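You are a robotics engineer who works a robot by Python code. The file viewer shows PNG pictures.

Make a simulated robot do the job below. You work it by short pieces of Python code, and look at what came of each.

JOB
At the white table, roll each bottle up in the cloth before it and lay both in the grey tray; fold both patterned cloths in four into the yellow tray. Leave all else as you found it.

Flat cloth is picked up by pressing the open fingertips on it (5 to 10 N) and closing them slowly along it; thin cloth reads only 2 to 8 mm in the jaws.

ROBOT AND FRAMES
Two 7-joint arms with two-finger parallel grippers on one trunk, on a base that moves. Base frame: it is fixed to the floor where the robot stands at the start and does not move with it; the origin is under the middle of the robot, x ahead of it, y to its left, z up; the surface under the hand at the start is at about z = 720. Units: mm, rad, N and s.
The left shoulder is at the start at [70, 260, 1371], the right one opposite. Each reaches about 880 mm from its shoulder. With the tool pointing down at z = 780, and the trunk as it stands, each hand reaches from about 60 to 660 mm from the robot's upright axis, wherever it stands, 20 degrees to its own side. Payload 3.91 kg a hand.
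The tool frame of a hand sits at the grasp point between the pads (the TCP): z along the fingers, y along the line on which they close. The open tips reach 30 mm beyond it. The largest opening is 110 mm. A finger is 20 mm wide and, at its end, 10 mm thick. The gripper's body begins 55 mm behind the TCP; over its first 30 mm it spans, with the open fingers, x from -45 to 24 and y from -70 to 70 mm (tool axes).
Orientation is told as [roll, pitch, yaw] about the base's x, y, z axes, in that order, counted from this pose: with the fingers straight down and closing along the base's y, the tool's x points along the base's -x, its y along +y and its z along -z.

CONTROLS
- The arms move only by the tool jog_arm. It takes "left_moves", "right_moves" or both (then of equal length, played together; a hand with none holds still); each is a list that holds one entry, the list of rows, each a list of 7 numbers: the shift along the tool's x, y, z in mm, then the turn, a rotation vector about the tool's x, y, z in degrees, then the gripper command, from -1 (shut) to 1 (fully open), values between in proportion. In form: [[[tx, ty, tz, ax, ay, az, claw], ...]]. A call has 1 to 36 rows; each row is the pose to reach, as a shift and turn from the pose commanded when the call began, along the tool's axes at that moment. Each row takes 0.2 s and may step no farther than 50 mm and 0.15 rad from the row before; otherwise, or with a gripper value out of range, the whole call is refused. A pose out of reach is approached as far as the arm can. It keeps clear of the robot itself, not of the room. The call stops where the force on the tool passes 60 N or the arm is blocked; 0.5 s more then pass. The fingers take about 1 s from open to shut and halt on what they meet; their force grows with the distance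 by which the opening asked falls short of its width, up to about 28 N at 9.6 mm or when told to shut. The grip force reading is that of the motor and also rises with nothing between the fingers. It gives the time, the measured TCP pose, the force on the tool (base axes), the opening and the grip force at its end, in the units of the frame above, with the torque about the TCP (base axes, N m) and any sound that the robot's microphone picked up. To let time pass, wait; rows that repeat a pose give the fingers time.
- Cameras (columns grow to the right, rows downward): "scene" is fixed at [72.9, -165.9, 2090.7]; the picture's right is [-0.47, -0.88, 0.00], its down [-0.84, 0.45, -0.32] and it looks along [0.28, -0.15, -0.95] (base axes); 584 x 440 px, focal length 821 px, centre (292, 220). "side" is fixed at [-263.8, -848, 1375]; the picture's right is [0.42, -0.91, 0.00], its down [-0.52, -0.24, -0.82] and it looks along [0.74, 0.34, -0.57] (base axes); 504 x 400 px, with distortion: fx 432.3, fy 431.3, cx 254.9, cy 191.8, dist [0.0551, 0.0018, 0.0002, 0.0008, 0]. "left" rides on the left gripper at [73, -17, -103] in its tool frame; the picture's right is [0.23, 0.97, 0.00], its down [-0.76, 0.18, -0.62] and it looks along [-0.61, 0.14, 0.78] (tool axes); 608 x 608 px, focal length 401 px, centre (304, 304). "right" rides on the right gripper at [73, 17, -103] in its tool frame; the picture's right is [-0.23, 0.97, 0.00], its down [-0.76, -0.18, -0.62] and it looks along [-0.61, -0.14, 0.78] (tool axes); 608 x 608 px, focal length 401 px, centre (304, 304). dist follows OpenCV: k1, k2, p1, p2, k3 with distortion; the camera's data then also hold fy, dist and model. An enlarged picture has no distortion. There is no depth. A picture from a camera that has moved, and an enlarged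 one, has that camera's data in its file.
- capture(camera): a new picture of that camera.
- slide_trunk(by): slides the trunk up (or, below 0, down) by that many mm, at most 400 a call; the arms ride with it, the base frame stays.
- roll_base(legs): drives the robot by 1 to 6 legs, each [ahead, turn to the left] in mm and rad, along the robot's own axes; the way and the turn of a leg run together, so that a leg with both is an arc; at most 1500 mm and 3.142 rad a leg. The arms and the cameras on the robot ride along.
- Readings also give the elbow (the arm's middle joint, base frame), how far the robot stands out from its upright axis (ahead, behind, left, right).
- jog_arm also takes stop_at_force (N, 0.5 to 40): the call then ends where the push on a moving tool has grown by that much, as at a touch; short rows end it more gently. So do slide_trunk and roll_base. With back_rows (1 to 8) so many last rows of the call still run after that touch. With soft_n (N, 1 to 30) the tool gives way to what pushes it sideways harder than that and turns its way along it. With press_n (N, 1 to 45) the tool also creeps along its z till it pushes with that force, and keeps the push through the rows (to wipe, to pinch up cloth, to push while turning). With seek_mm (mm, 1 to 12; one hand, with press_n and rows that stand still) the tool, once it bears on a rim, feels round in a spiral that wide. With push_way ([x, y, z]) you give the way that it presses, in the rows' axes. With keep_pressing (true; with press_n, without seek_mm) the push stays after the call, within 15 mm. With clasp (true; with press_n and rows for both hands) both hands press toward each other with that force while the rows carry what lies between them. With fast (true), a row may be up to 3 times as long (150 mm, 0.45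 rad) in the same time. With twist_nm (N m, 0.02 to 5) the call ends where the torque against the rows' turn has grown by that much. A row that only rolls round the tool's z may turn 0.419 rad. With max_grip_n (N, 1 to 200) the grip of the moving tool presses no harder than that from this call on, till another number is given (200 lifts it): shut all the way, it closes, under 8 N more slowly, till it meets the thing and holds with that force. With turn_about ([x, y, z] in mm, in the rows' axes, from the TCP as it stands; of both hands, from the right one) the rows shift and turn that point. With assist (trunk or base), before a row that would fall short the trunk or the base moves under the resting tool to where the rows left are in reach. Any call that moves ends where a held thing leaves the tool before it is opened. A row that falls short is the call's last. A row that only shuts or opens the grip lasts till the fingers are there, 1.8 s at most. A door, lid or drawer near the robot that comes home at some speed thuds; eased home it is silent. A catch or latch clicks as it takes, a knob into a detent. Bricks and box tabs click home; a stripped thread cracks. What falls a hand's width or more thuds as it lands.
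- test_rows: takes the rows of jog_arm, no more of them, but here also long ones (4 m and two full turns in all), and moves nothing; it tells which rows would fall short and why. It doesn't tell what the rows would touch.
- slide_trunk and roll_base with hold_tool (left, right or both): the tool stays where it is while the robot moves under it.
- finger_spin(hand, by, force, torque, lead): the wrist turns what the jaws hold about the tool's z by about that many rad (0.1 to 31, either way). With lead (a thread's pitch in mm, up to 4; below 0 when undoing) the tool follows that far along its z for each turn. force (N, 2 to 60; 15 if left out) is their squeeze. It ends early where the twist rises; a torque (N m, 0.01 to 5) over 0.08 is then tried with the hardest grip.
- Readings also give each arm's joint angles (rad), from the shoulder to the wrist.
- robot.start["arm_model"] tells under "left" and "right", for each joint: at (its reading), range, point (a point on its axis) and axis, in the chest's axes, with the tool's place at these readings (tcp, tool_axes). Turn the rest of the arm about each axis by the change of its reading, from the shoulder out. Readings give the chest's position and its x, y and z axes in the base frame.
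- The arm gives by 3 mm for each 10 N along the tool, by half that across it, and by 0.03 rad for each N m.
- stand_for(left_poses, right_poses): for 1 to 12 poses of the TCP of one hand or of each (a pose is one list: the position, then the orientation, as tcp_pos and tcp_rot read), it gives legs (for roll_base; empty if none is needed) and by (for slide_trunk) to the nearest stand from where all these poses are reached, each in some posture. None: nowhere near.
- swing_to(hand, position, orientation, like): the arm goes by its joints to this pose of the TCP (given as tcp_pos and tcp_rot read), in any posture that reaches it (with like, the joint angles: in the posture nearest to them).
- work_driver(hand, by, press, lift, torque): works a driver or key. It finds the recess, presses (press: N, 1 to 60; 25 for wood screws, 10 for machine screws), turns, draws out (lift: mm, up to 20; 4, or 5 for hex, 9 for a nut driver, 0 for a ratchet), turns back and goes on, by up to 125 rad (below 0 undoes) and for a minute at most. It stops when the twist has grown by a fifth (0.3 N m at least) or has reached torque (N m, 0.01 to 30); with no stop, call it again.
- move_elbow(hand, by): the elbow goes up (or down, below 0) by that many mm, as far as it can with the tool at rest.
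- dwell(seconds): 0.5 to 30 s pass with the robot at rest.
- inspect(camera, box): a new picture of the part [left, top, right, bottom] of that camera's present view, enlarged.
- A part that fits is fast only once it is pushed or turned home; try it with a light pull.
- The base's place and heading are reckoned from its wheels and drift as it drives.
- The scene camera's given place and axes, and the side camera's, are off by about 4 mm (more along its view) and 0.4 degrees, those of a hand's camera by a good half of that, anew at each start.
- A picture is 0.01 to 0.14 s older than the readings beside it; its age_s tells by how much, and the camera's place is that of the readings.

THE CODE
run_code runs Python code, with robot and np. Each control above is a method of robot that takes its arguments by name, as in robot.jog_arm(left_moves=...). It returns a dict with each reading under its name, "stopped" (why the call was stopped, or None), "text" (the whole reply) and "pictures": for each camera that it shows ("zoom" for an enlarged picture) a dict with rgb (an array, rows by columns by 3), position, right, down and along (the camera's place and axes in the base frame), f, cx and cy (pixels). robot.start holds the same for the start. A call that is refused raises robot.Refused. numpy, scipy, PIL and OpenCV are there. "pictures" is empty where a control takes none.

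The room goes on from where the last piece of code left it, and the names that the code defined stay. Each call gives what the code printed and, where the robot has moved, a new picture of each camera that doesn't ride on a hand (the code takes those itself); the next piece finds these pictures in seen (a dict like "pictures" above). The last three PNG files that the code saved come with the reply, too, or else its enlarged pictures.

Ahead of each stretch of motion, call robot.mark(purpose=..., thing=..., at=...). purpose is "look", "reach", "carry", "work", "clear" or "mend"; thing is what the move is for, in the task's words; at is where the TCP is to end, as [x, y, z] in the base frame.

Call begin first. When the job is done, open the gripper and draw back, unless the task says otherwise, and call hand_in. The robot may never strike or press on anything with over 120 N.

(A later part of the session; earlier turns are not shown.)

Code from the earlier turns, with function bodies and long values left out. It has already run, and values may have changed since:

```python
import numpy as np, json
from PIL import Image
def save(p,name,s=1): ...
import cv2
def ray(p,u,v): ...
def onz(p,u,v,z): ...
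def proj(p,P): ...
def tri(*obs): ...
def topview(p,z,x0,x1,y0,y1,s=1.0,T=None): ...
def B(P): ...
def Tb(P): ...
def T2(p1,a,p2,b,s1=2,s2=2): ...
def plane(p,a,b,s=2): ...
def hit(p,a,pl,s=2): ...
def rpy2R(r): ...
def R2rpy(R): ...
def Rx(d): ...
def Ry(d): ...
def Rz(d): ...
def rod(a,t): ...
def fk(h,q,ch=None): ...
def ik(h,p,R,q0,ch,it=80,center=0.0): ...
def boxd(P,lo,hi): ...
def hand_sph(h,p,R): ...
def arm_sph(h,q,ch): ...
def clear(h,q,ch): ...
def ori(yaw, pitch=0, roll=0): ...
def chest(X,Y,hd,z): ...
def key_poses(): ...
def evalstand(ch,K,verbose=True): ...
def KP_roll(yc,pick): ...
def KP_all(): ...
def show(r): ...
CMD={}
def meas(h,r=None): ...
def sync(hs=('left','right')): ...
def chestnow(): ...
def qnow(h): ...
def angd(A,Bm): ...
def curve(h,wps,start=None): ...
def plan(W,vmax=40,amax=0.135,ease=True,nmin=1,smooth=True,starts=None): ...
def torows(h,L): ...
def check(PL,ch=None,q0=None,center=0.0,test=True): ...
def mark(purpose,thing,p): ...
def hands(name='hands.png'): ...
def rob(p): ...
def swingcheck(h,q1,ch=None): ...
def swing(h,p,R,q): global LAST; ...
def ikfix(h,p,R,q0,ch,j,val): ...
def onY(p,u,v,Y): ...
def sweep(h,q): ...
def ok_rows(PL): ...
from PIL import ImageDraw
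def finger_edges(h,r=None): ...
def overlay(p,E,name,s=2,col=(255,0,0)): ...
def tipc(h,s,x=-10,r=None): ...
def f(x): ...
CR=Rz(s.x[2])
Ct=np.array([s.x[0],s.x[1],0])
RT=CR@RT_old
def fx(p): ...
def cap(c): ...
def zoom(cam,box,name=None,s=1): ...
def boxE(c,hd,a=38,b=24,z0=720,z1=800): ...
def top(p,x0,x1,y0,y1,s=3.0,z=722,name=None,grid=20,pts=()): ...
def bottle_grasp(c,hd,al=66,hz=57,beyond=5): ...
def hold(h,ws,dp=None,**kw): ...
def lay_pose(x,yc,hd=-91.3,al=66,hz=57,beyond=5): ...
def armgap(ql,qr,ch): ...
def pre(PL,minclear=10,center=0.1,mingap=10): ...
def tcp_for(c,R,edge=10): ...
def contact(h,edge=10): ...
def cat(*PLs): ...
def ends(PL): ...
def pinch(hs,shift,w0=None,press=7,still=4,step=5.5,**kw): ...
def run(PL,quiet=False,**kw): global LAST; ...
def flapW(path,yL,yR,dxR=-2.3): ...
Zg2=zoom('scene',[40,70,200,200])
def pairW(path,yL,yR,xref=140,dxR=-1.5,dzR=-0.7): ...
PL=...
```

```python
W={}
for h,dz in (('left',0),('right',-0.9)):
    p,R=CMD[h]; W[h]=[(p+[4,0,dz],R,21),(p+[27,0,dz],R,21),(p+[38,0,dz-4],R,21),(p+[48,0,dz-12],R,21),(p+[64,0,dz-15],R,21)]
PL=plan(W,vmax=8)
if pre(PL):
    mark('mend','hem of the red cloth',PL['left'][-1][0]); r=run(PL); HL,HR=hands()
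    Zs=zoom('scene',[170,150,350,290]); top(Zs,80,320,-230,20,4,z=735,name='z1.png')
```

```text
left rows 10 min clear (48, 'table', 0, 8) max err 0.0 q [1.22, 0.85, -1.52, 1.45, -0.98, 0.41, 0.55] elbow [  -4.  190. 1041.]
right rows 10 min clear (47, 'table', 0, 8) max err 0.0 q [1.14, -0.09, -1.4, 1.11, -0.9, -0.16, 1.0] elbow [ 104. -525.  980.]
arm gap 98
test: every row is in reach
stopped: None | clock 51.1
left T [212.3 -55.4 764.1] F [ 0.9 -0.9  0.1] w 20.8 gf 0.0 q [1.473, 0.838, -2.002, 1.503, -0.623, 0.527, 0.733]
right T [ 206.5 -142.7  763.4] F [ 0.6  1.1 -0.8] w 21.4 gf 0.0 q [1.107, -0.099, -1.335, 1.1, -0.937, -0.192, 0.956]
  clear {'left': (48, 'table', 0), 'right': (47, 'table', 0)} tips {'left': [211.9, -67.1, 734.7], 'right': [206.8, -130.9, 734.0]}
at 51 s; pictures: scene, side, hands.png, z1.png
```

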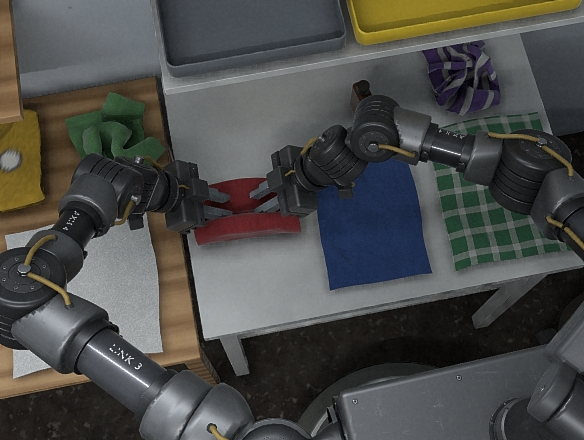

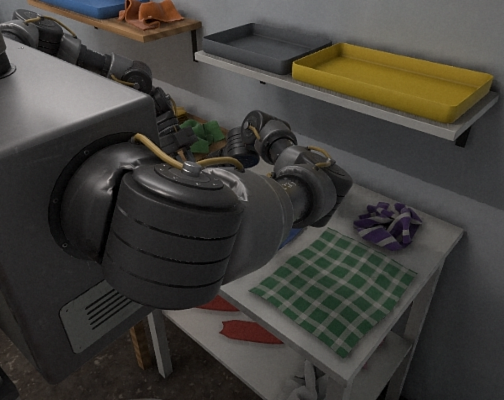

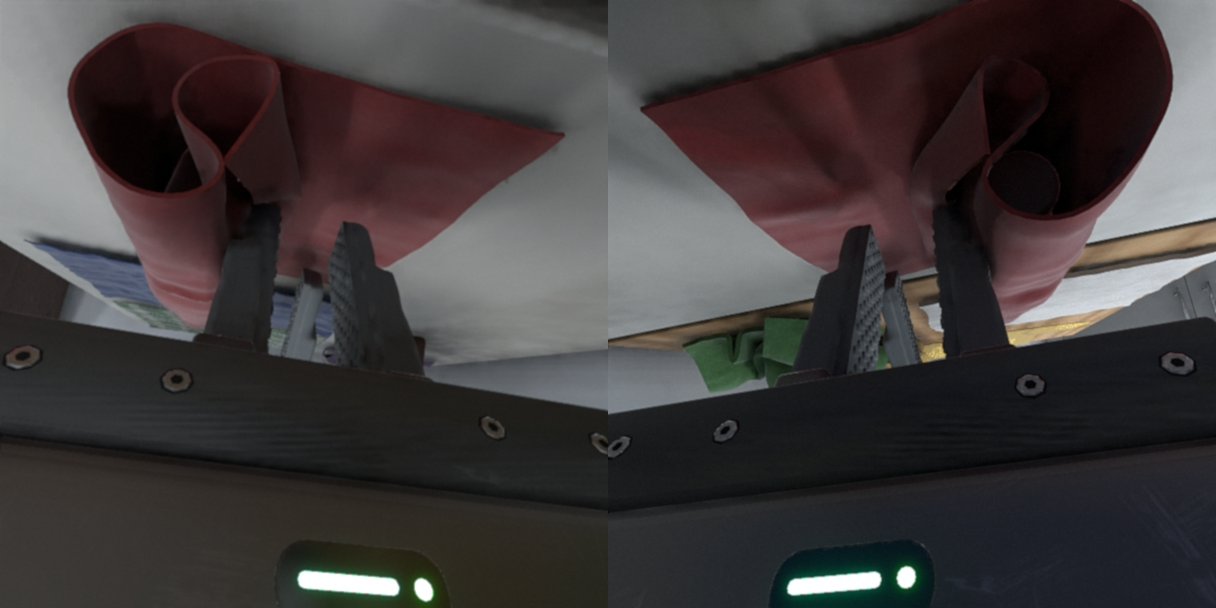

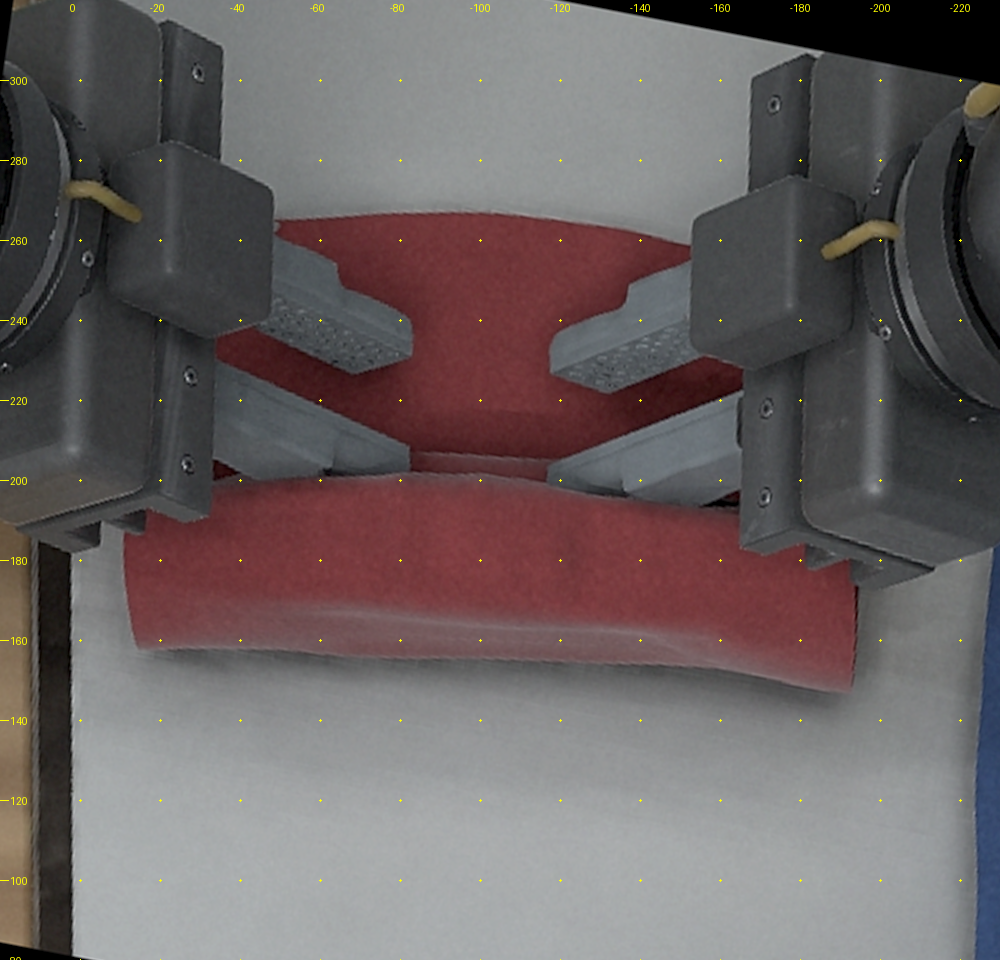

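```python
def sect(p,Y,x0,x1,z0,z1,s=6,name=None,flip=False,gam=0.6):
    xs=np.arange(x0,x1,1/s); zs=np.arange(z1,z0,-1/s); Z,X=np.meshgrid(zs,xs,indexing='ij')
    P=B(np.stack([X,np.full_like(X,Y),Z],-1).reshape(-1,3)); q=P-p['position']; c=np.stack([q@p['right'],q@p['down'],q@p['along']],1)
    u=p['cx']+p['f']*c[:,0]/c[:,2]; v=p['cy']+p['f']*c[:,1]/c[:,2]
    im=cv2.remap(p['rgb'],(u-0.5).reshape(X.shape).astype(np.float32),(v-0.5).reshape(X.shape).astype(np.float32),cv2.INTER_CUBIC)
    I=Image.fromarray(((im/255.)**gam*255).astype(np.uint8)); d=ImageDraw.Draw(I)
    for x in range(int(np.ceil(x0/10)*10),int(x1),10):
        d.text(((x-x0)*s-8,2),str(x),fill=(255,255,0))
        for z in range(int(np.ceil(z0/10)*10),int(z1),10): d.ellipse([(x-x0)*s-1,(z1-z)*s-1,(x-x0)*s+1,(z1-z)*s+1],fill=(255,255,0))
    for z in range(int(np.ceil(z0/10)*10),int(z1),10): d.text((2,(z1-z)*s-5),str(z),fill=(255,255,0))
    if name: I.save(name)
    return I
ZL=zoom('left',[40,0,380,340]); ZR=zoom('right',[250,0,590,340])
a=sect(ZL,-14,135,235,710,780,8); b=sect(ZR,-156,135,235,710,780,8); c=sect(ZR,-193,135,235,710,780,8)
a.save('z1.png'); b.save('z2.png'); c.save('z3.png')
```

```text
at 51 s; pictures: z1.png, z2.png, z3.png
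```

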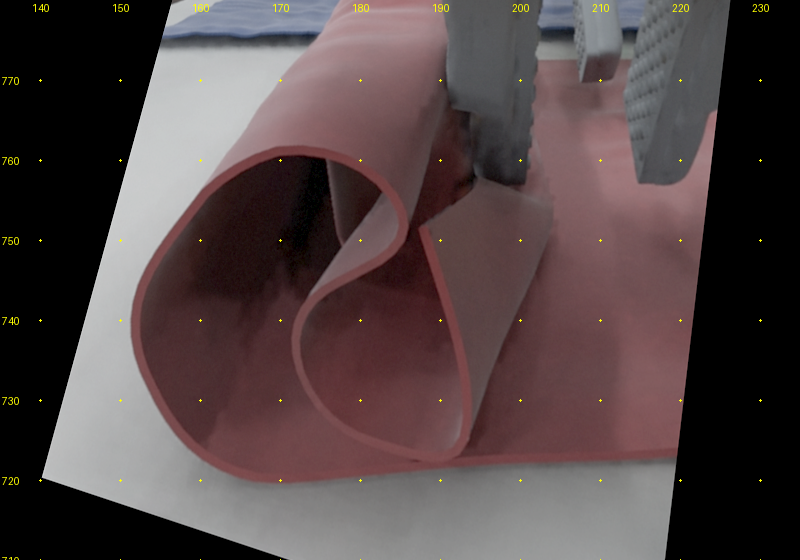

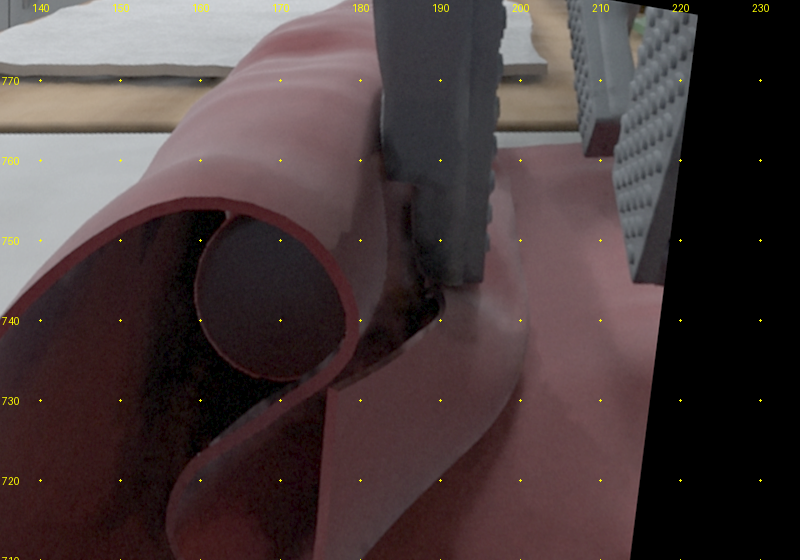

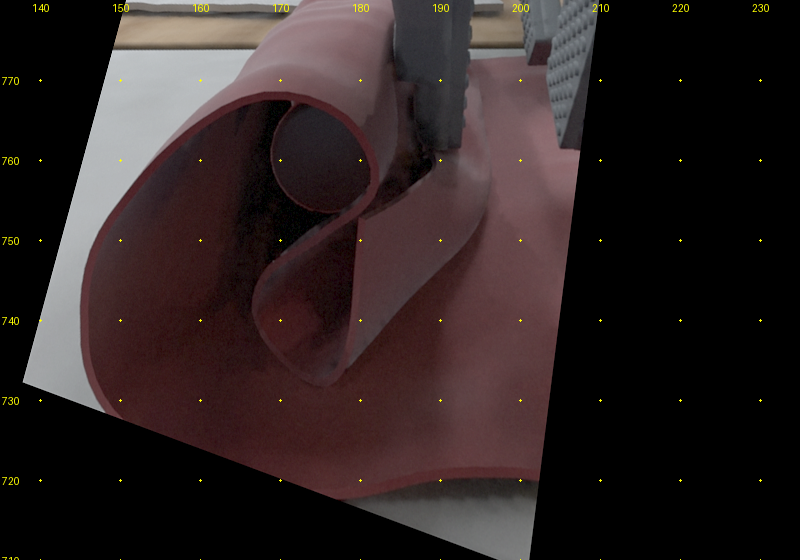

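```python
W={}
for h in CMD:
    p,R=CMD[h]; W[h]=[(p+[8,0,6],R,21),(p+[9,0,26],R,21),(p+[0,0,42],R,21)]
PL=plan(W,vmax=16)
if pre(PL):
    mark('work','roll the green bottle in the red cloth',PL['left'][-1][0]); r=run(PL); HL,HR=hands()
    Zs=zoom('scene',[170,150,350,290]); top(Zs,80,320,-230,20,4,z=750,name='z1.png')
```

```text
left rows 5 min clear (51, 'table', 0, 0) max err 0.0 q [1.32, 0.89, -1.54, 1.52, -1.01, 0.44, 0.62] elbow [  -6.  199. 1067.]
right rows 5 min clear (26, 'shelf', 17, 2) max err 0.0 q [1.23, -0.08, -1.42, 1.2, -0.93, -0.13, 1.13] elbow [ 117. -531. 1011.]
arm gap 98
test: every row is in reach
stopped: None | clock 52.9
left T [212.9 -54.5 805.5] F [ 0.6 -0.9 -0.1] w 20.8 gf 0.1 q [1.552, 0.874, -1.972, 1.574, -0.691, 0.529, 0.77]
right T [ 208.1 -142.8  804.7] F [ 0.1  0.9 -0.5] w 21.4 gf 0.1 q [1.161, -0.091, -1.286, 1.171, -1.016, -0.211, 1.037]
  clear {'left': (70, 'wshelf', 17), 'right': (25, 'shelf', 17)} tips {'left': [212.6, -66.1, 776.1], 'right': [208.4, -131.1, 775.3]}
at 53 s; pictures: scene, side, hands.png, z1.png
```

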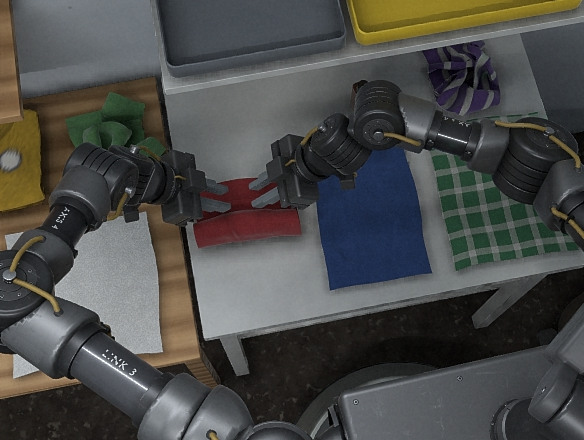

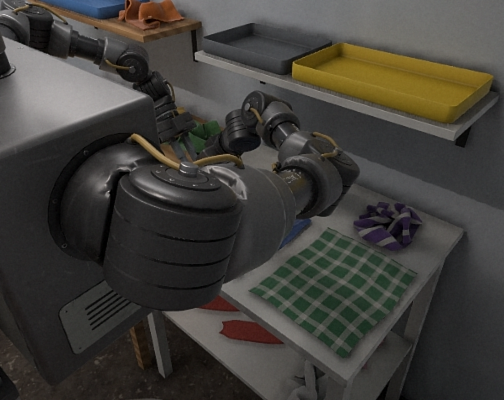

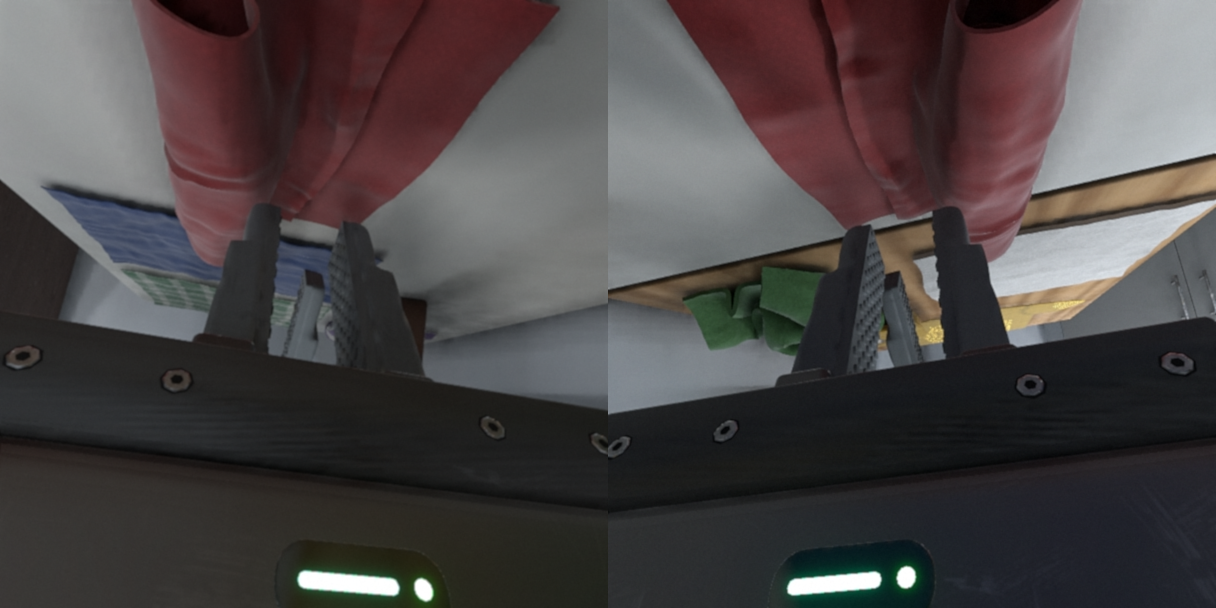

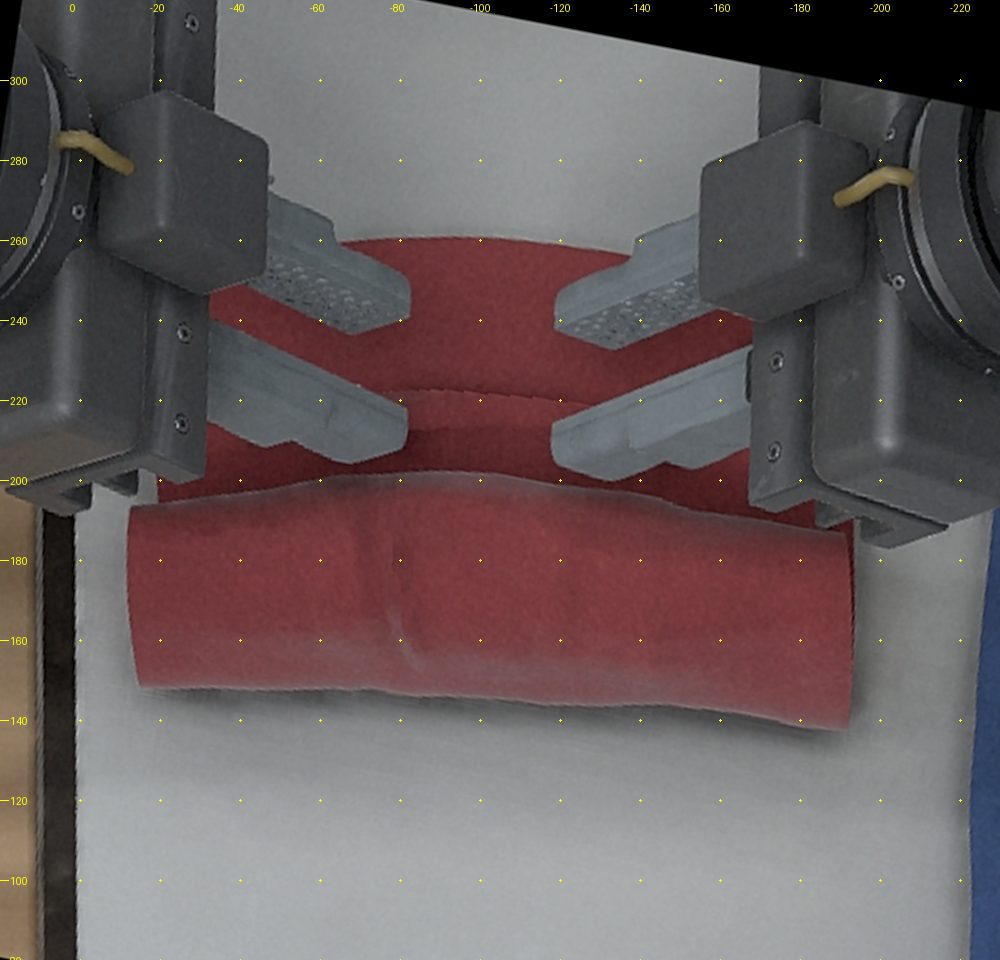

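```python
def silh(p,uvs,name=''):
    # tangent planes (containing Y) of a bundle along Y: prints for each pixel the line in the X-z plane
    for uv in uvs:
        o,d=ray(p,*uv); o=Tb(o); d=d@RT
        print(name,uv,[ (o+d*(Y-o[1])/d[1]).round(1).tolist() for Y in (-14,-60,-100,-140,-192)])
ZL=zoom('left',[110,0,410,300]); ZR=zoom('right',[230,0,530,300])
def gam(p,name,s=1.4,g=0.6):
    im=Image.fromarray(((p['rgb']/255.)**g*255).astype(np.uint8)); im.resize((int(im.width*s),int(im.height*s)),Image.LANCZOS).save(name)
gam(ZL,'z1.png'); gam(ZR,'z2.png'); Zs=zoom('scene',[185,175,315,265]); gam(Zs,'z3.png',2)
```

```text
at 53 s; pictures: z1.png, z2.png, z3.png
```

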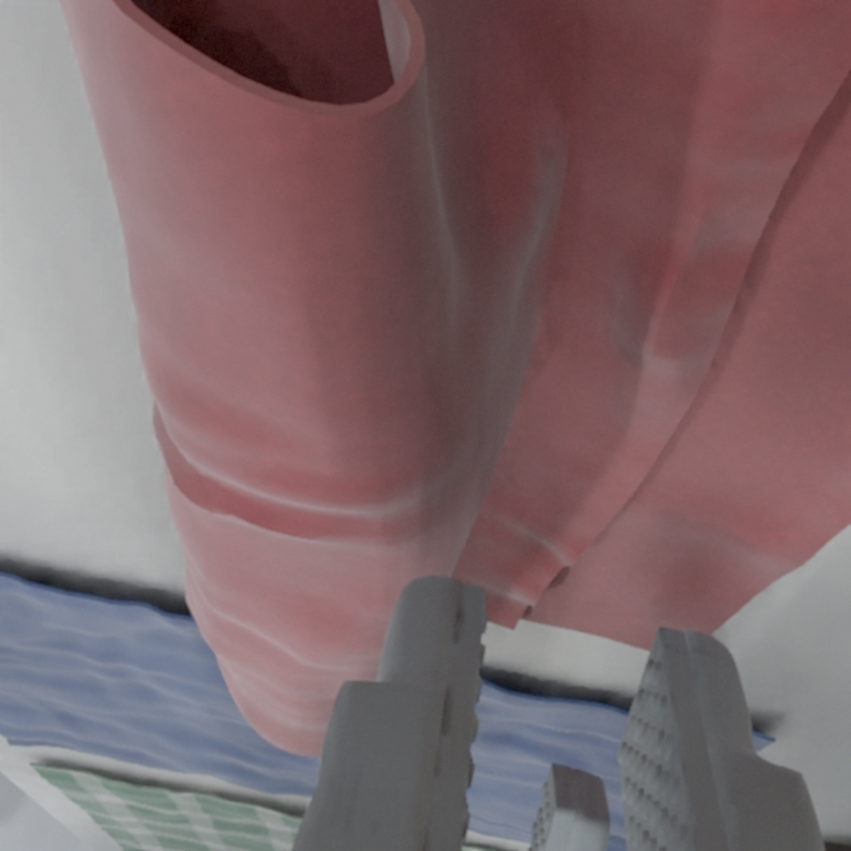

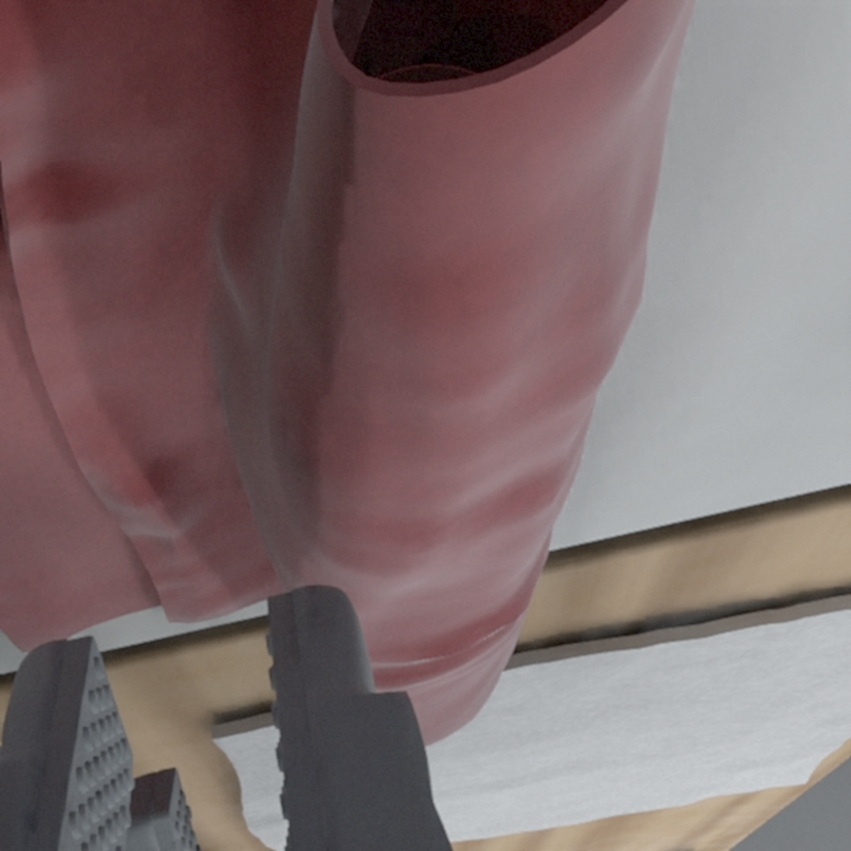

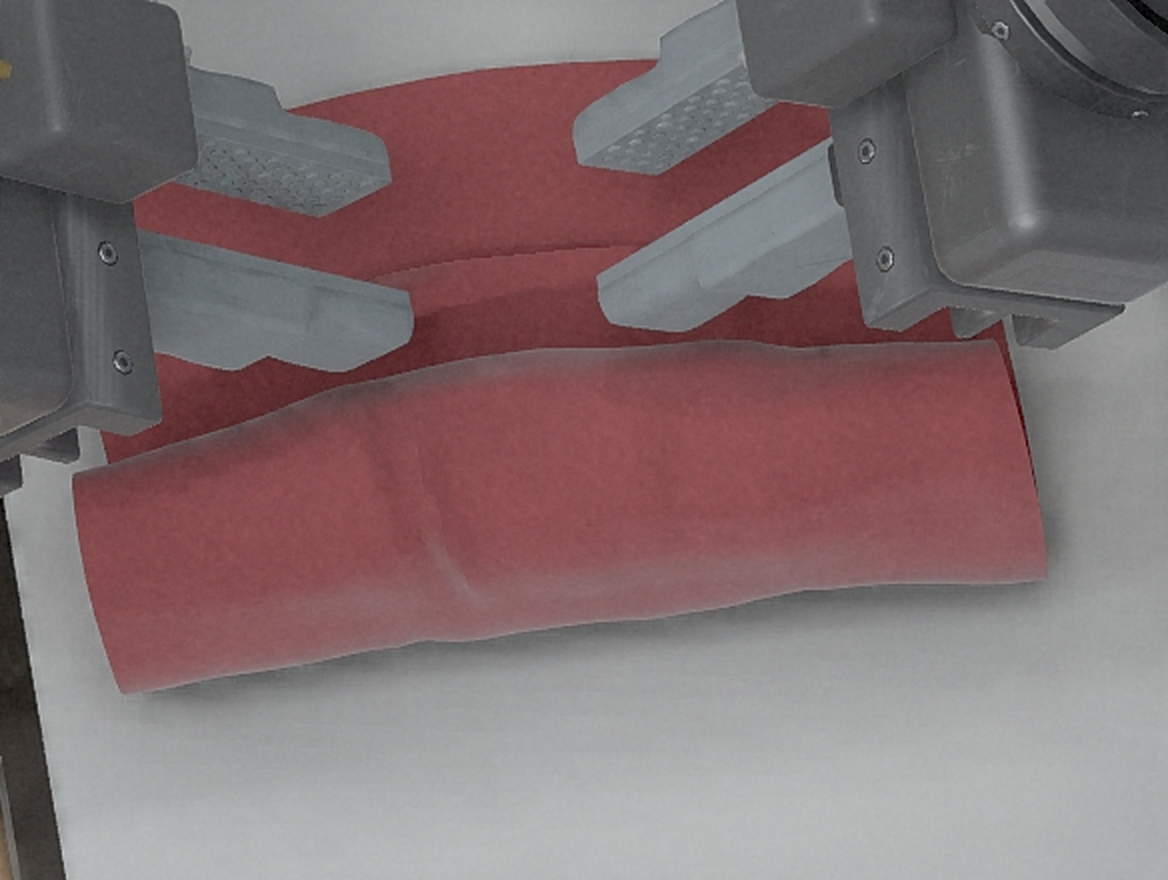

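```python
for uv in [(425,64),(380,76),(478,73)]: print('cap rim',[onY(ZR,uv[0]/1.4,uv[1]/1.4,Y).round(1).tolist() for Y in (-153,-156)])
for uv in [(420,92),(325,15),(620,2)]: print('right end',onY(ZR,uv[0]/1.4,uv[1]/1.4,-192).round(1))
for uv in [(340,108),(420,45),(125,2)]: print('left end',onY(ZL,uv[0]/1.4,uv[1]/1.4,-13).round(1))
print('pleat rear',T2(ZL,(170,450),Zs,(468,590),1.4,2)); print('pleat',T2(ZR,(505,628),Zs,(440,555),1.4,2))
print('hem edge',Tb(onz(ZL,745/1.4,290/1.4,724)),Tb(onz(ZR,70/1.4,450/1.4,724)),'foot',Tb(onz(ZL,520/1.4,380/1.4,724)),Tb(onz(ZR,240/1.4,470/1.4,724)))
```

```text
cap rim [[168.8, -153.0, 726.5], [169.3, -156.0, 729.4]]
cap rim [[173.9, -153.0, 726.3], [174.3, -156.0, 729.2]]
cap rim [[163.5, -153.0, 729.6], [164.2, -156.0, 732.4]]
right end [ 176.2 -192.   766.8]
right end [ 181.7 -192.   757.8]
right end [ 161.4 -192.   764.2]
left end [181.4 -13.  760.5]
left end [186.7 -13.  752.4]
left end [163.  -13.  755.8]
pleat rear (array([154.6, -83.1, 756.1]), [0.4, 0.4])
pleat (array([161.4, -78.4, 765.1]), [2.3, 2.3])
hem edge [229.3 -64.9 724. ] [229.9 -94.1 724. ] foot [201.6 -96.3 724. ] [203.2 -75.  724. ]
at 53 s; pictures: none, as the robot has not moved
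```

```python
def tipsW(path,yL,yR,dxR=0,dzR=-0.7,hd=-91.3):
    W={'left':[],'right':[]}
    for x,z,roll,lean,w in path:
        for h,y,a,dx,dz in (('left',yL,hd,0,0),('right',yR,hd+180,dxR,dzR)):
            Rr=Ry(roll)@ori(a,lean); W[h].append((tcp_for([x+dx,y,z+dz],Rr),Rr,w))
    return W
PL=plan(tipsW([(190,776,0,40,21),(186,769,0,40,21)],-68,-129,dxR=-3),vmax=16)
if pre(PL):
    mark('mend','green bottle in the red cloth',PL['left'][-1][0]); r=run(PL,quiet=True)
    PL={h:[(CMD[h][0]+[0,0,-1.5*i],CMD[h][1],21) for i in range(1,7)] for h in CMD}
    r=run(PL,stop_at_force=1.5)
    HL,HR=hands()
```

```text
left rows 4 min clear (69, 'wshelf', 17, 0) max err 0.0 q [1.26, 0.94, -1.5, 1.64, -0.99, 0.38, 0.66] elbow [ -25.  213. 1058.]
right rows 4 min clear (33, 'shelf', 17, 0) max err 0.0 q [1.2, -0.06, -1.43, 1.29, -0.92, -0.2, 1.18] elbow [ 115. -537.  999.]
arm gap 94
test: every row is in reach
 resync left off [-0.4  0.5  2.5] 0.005
 resync right off [0.6 0.  3.3] 0.004
stopped: stopped in row 6 (left hand): the force on the tool changed by as much as was asked; the commanded pose now lies on the row's line, as far along as the tool got | clock 56.0
left T [185.9 -55.9 791.9] F [ 0.8 -1.   0.6] w 20.8 gf 0.0 q [1.539, 0.92, -2.005, 1.667, -0.644, 0.469, 0.785]
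right T [ 183.4 -140.6  792. ] F [ 0.3  1.1 -0.5] w 21.4 gf 0.1 q [1.114, -0.079, -1.295, 1.258, -1.005, -0.276, 1.07]
  >> ["stopped in row 6 (left hand): the force on the tool changed by as much as was asked; the commanded pose now lies on the row's line, as far along as the tool got"]
  clear {'left': (76, 'table', 0), 'right': (49, 'shelf', 17)} tips {'left': [185.5, -67.6, 762.5], 'right': [183.6, -128.9, 762.6]}
at 56 s; pictures: scene, side, hands.png
```

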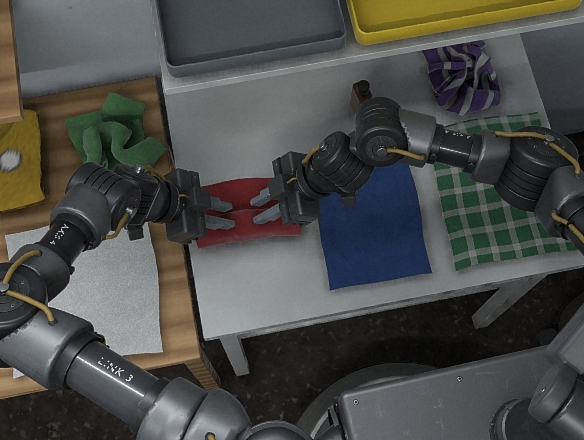

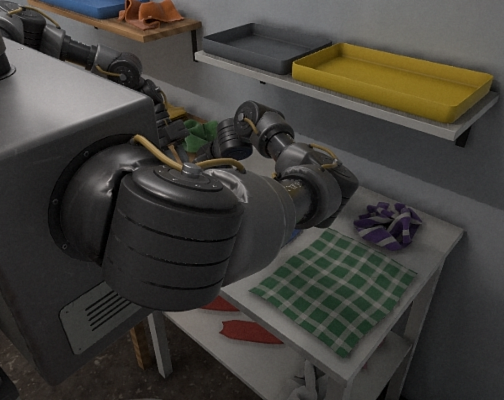

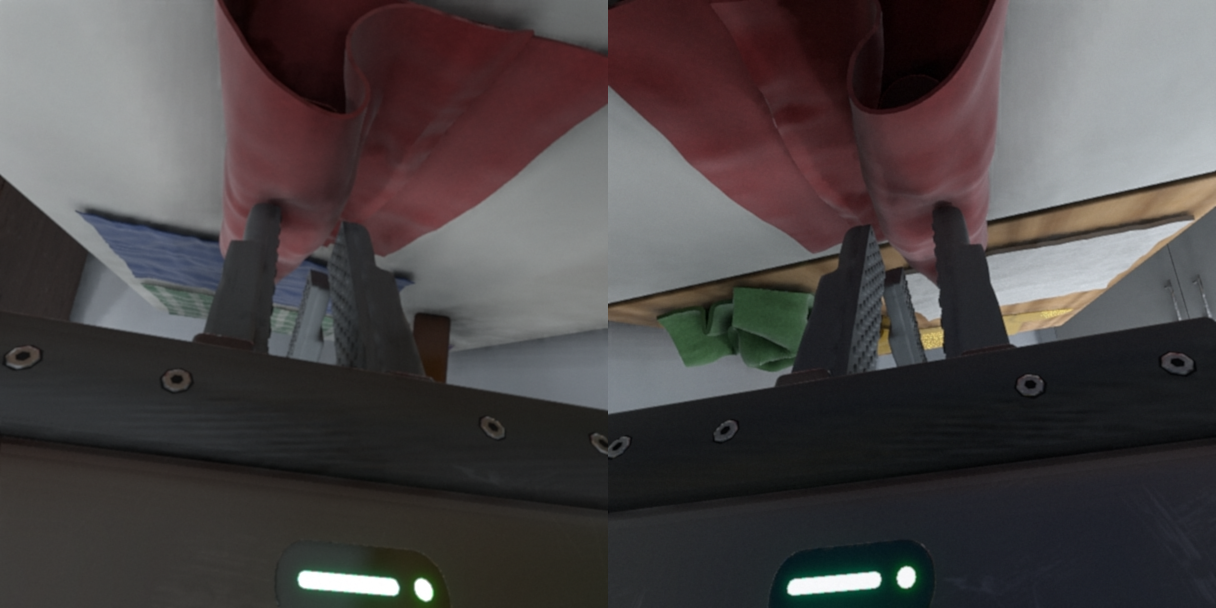

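```python
W={}
for h,dz in (('left',0),('right',-0.6)):
    p,R=CMD[h]; W[h]=[(p+[-8,0,dz],R,21),(p+[-20,0,dz-1.5],R,21),(p+[-31,0,dz-5],R,21),(p+[-37,0,dz-7],R,21)]
P1=plan(W,vmax=8); e=ends(P1)
P2=plan({h:[(e[h][0]+[0,0,14],e[h][1],21),(e[h][0]+[45,8 if h=='left' else -8,16],e[h][1],21),(e[h][0]+[85,16 if h=='left' else -20,0],e[h][1],21)] for h in e},starts=e,vmax=25)
PL=cat(P1,P2)
if pre(PL):
    mark('mend','green bottle in the red cloth',PL['left'][-1][0]); r=run(PL); HL,HR=hands()
    Zs=zoom('scene',[170,150,350,290]); top(Zs,80,320,-230,20,4,z=735,name='z1.png')
```

```text
left rows 12 min clear (39, 'wshelf', 17, 11) max err 0.0 q [1.31, 0.84, -1.58, 1.36, -1.01, 0.49, 0.52] elbow [   8.  186. 1060.]
right rows 12 min clear (19, 'shelf', 17, 11) max err 0.0 q [1.21, -0.06, -1.43, 1.11, -0.91, -0.07, 1.04] elbow [ 117. -538. 1004.]
arm gap 95
test: every row is in reach
stopped: None | clock 58.8
left T [233.5 -40.5 784.9] F [ 0.6 -0.6 -0.2] w 20.8 gf 0.1 q [1.531, 0.82, -2.023, 1.429, -0.658, 0.609, 0.717]
right T [ 230.5 -160.8  784.4] F [ 0.   0.9 -0.6] w 21.4 gf 0.1 q [1.147, -0.073, -1.283, 1.084, -0.997, -0.162, 0.942]
  clear {'left': (50, 'wshelf', 17), 'right': (17, 'shelf', 17)} tips {'left': [233.2, -52.2, 755.5], 'right': [230.8, -149.0, 755.0]}
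at 59 s; pictures: scene, side, hands.png, z1.png
```

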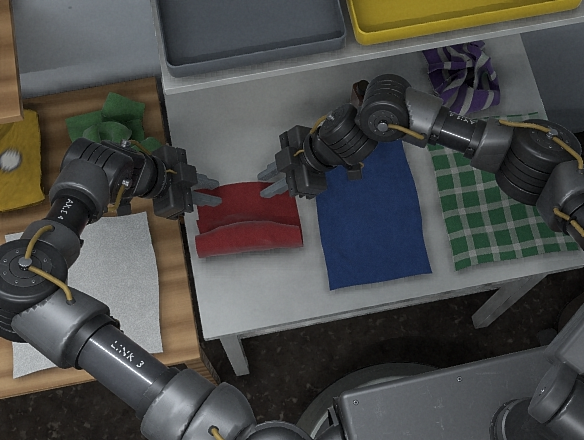

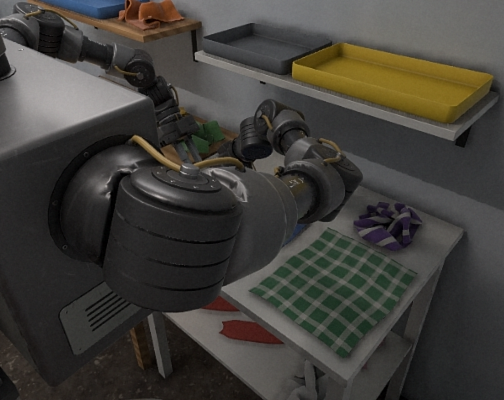

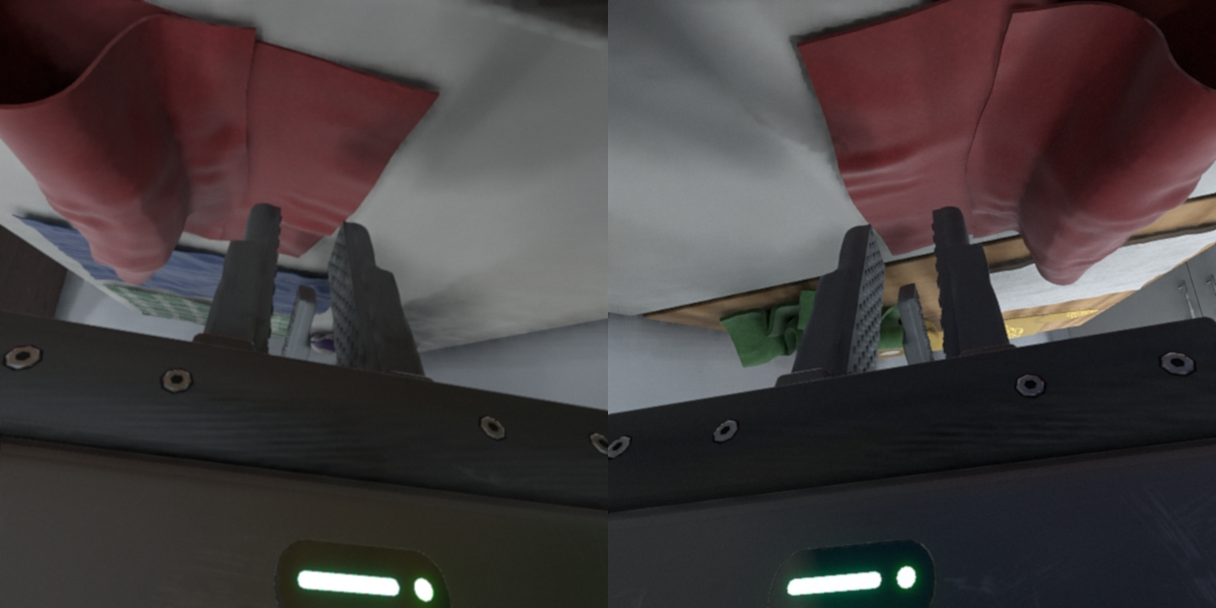

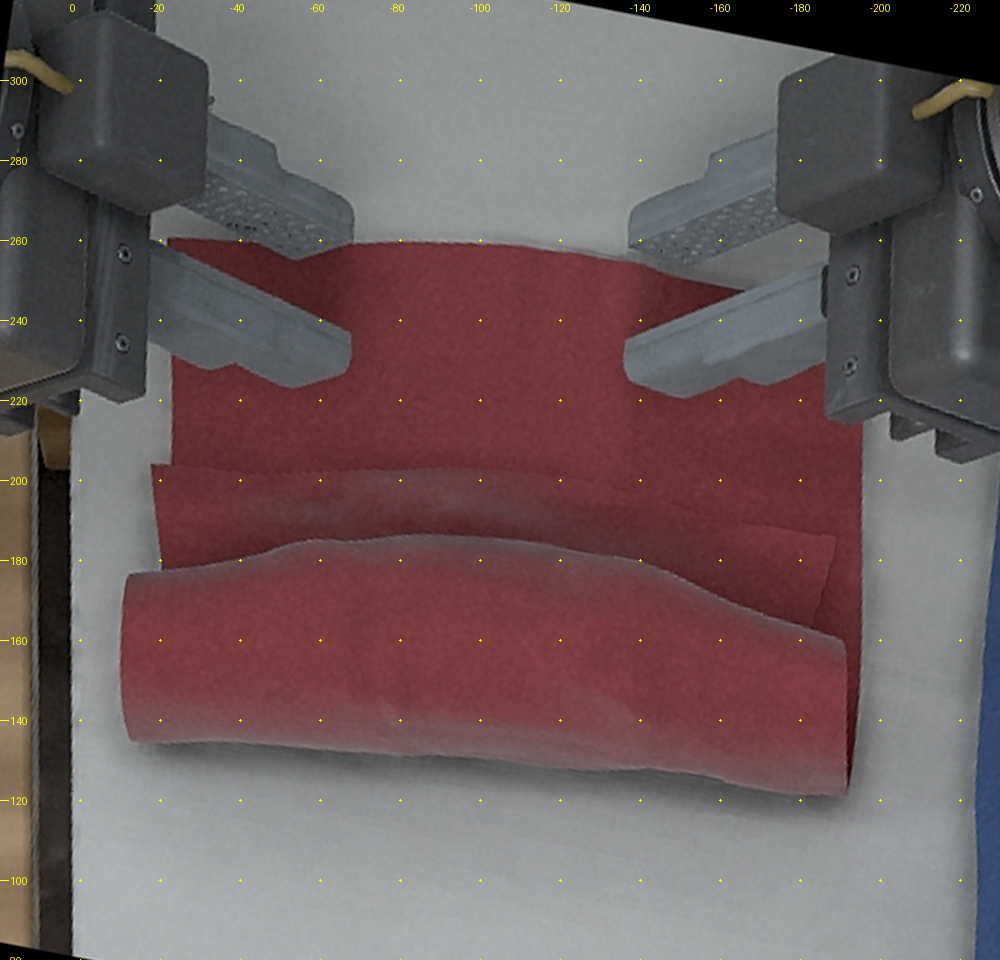

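```python
a=sect(HL,-12,120,280,710,780,6); c=sect(HR,-191,120,280,710,780,6)
I=Image.new('RGB',(a.width,a.height*2)); I.paste(a,(0,0)); I.paste(c,(0,a.height)); I.save('z1.png')
ZL=zoom('left',[0,0,300,300]); ZR=zoom('right',[308,0,608,300]); gam(ZL,'z2.png'); gam(ZR,'z3.png')
```

```text
at 59 s; pictures: z1.png, z2.png, z3.png
```

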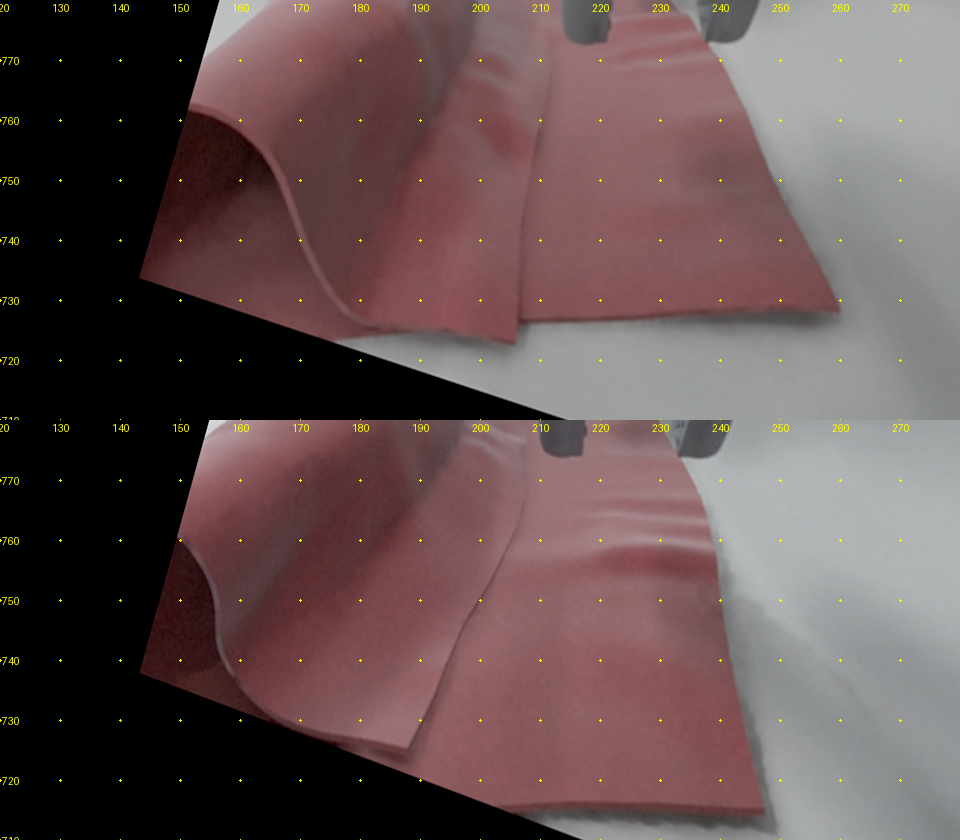

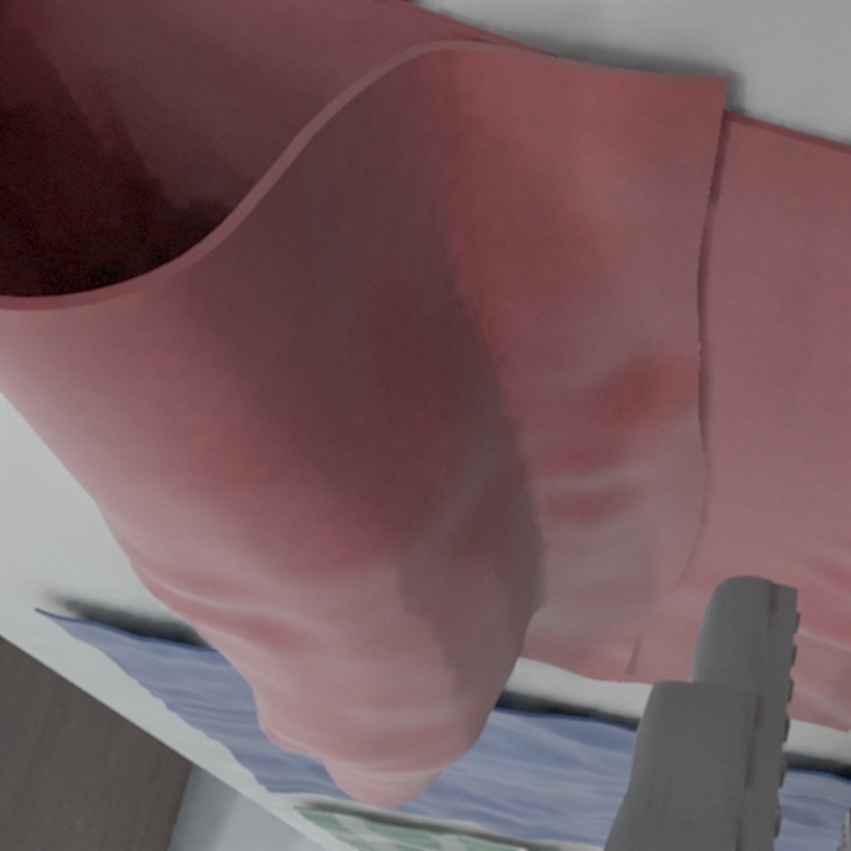

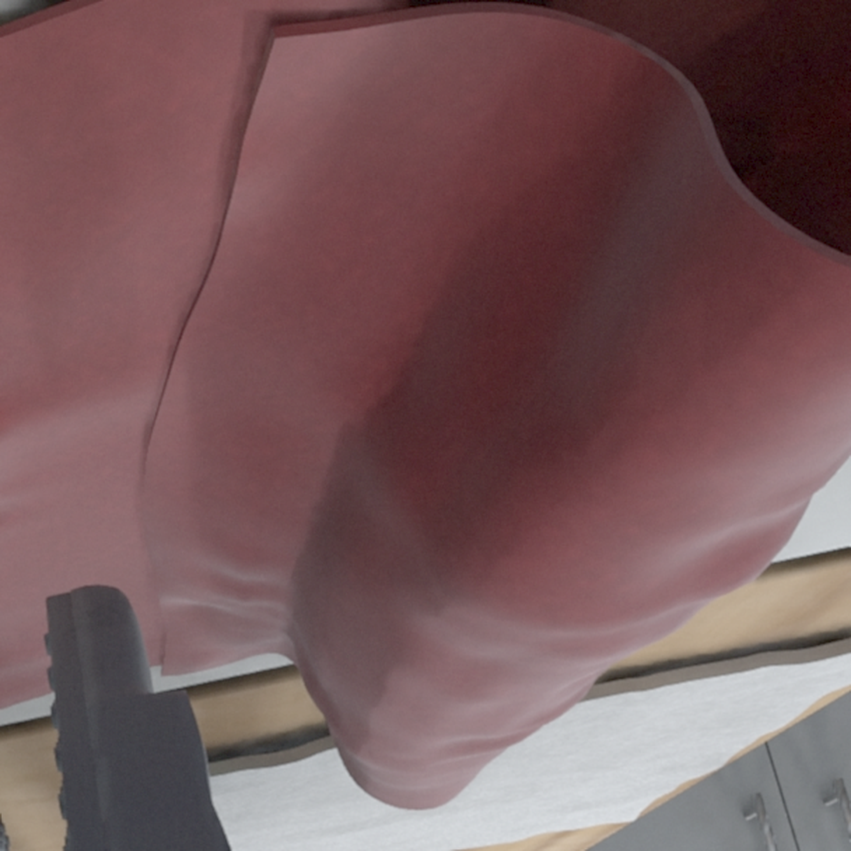

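```python
SOFF=RT@np.array([-3.,1.5,0])
def fx(p):
    q=dict(p); q['position']=CR@p['position']+Ct+(SOFF if p['position'][2]>2000 else 0)
    for k in ('right','down','along'): q[k]=CR@p[k]
    return q
def edgepts(p,test,z=722.5,xs=(0,330),ys=(-60,),side='max'):
    out=[]
    for y in ys:
        X=np.arange(xs[0],xs[1],0.5); P=B(np.stack([X,np.full_like(X,y),np.full_like(X,z)],1)); uv=np.array([proj(p,a) for a in P])
        okk=(uv[:,0]>0)&(uv[:,0]<p['rgb'].shape[1]-1)&(uv[:,1]>0)&(uv[:,1]<p['rgb'].shape[0]-1)
        c=p['rgb'][np.clip(uv[:,1].astype(int),0,p['rgb'].shape[0]-1),np.clip(uv[:,0].astype(int),0,p['rgb'].shape[1]-1)].astype(float)
        m=test(c)&okk
        out.append(None if not m.any() else float(X[m].max() if side=='max' else X[m].min()))
    return out
isred=lambda c:(c[:,0]>1.35*c[:,1])&(c[:,0]>1.3*c[:,2])
Zs=zoom('scene',[170,150,350,290])
ys=(-30,-45,-55,-70,-100,-130,-145,-155,-170)
for nm,p in (('L',HL),('R',HR),('S',Zs)): print(nm,edgepts(p,isred,xs=(200,290),ys=ys))
```

```text
L [262.5, 261.0, 260.5, 261.0, 261.0, 257.5, 255.5, 251.5, 249.0]
R [261.5, 261.0, 260.5, 260.5, 261.0, 257.5, 254.0, 252.0, 249.0]
S [262.0, 260.0, 257.5, 261.5, 261.0, 257.0, 253.5, 251.0, 225.5]
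at 59 s; pictures: 134_zoom.png
```

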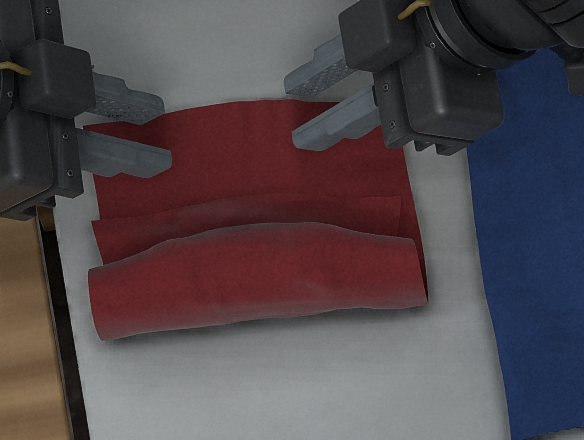

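```python
W={'left':[(tcp_for([243,-54,738],ori(-91.3,40)),ori(-91.3,40),21),(tcp_for([245.5,-55,727],ori(-91.3,40)),ori(-91.3,40),21)],
   'right':[(tcp_for([236,-149,738],ori(86,40)),ori(86,40),21),(tcp_for([238,-149,727],ori(86,40)),ori(86,40),21)]}
PL=plan(W,vmax=14)
if pre(PL):
    mark('reach','far edge of the red cloth',PL['left'][-1][0]); r=run(PL,quiet=True); print(contact('left'),contact('right'))
    r=pinch(['left','right'],{'left':[-1,0,0],'right':[-1,0,0]},still=3); HL,HR=hands()
```

```text
left rows 4 min clear (37, 'wshelf', 17, 1) max err 0.0 q [1.28, 0.77, -1.6, 1.25, -0.99, 0.51, 0.47] elbow [  20.  168. 1045.]
right rows 4 min clear (21, 'shelf', 17, 0) max err 0.0 q [1.14, -0.08, -1.38, 1.04, -0.89, -0.13, 0.96] elbow [ 106. -532.  980.]
arm gap 125
test: every row is in reach
[245.3 -55.7 727.1] [ 237.5 -148.7  726.8]
 resync left off [ 0.9 -2.4 -6.7] 0.007
 resync right off [-0.6  0.4 -7.7] 0.01
stopped: None | clock 62.1
left T [238.5 -45.8 751.1] F [ 2.4 -2.6  6.8] w 1.4 gf 28.5 q [1.452, 0.777, -2.016, 1.347, -0.613, 0.613, 0.681]
right T [ 228.4 -159.9  750.1] F [2.2 3.3 6.8] w 1.6 gf 27.2 q [1.082, -0.075, -1.304, 1.061, -0.916, -0.204, 0.911]
  clear {'left': (34, 'table', 0), 'right': (34, 'table', 0)} tips {'left': [238.4, -57.5, 721.7], 'right': [229.5, -148.2, 720.8]}
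at 62 s; pictures: scene, side, hands.png
```

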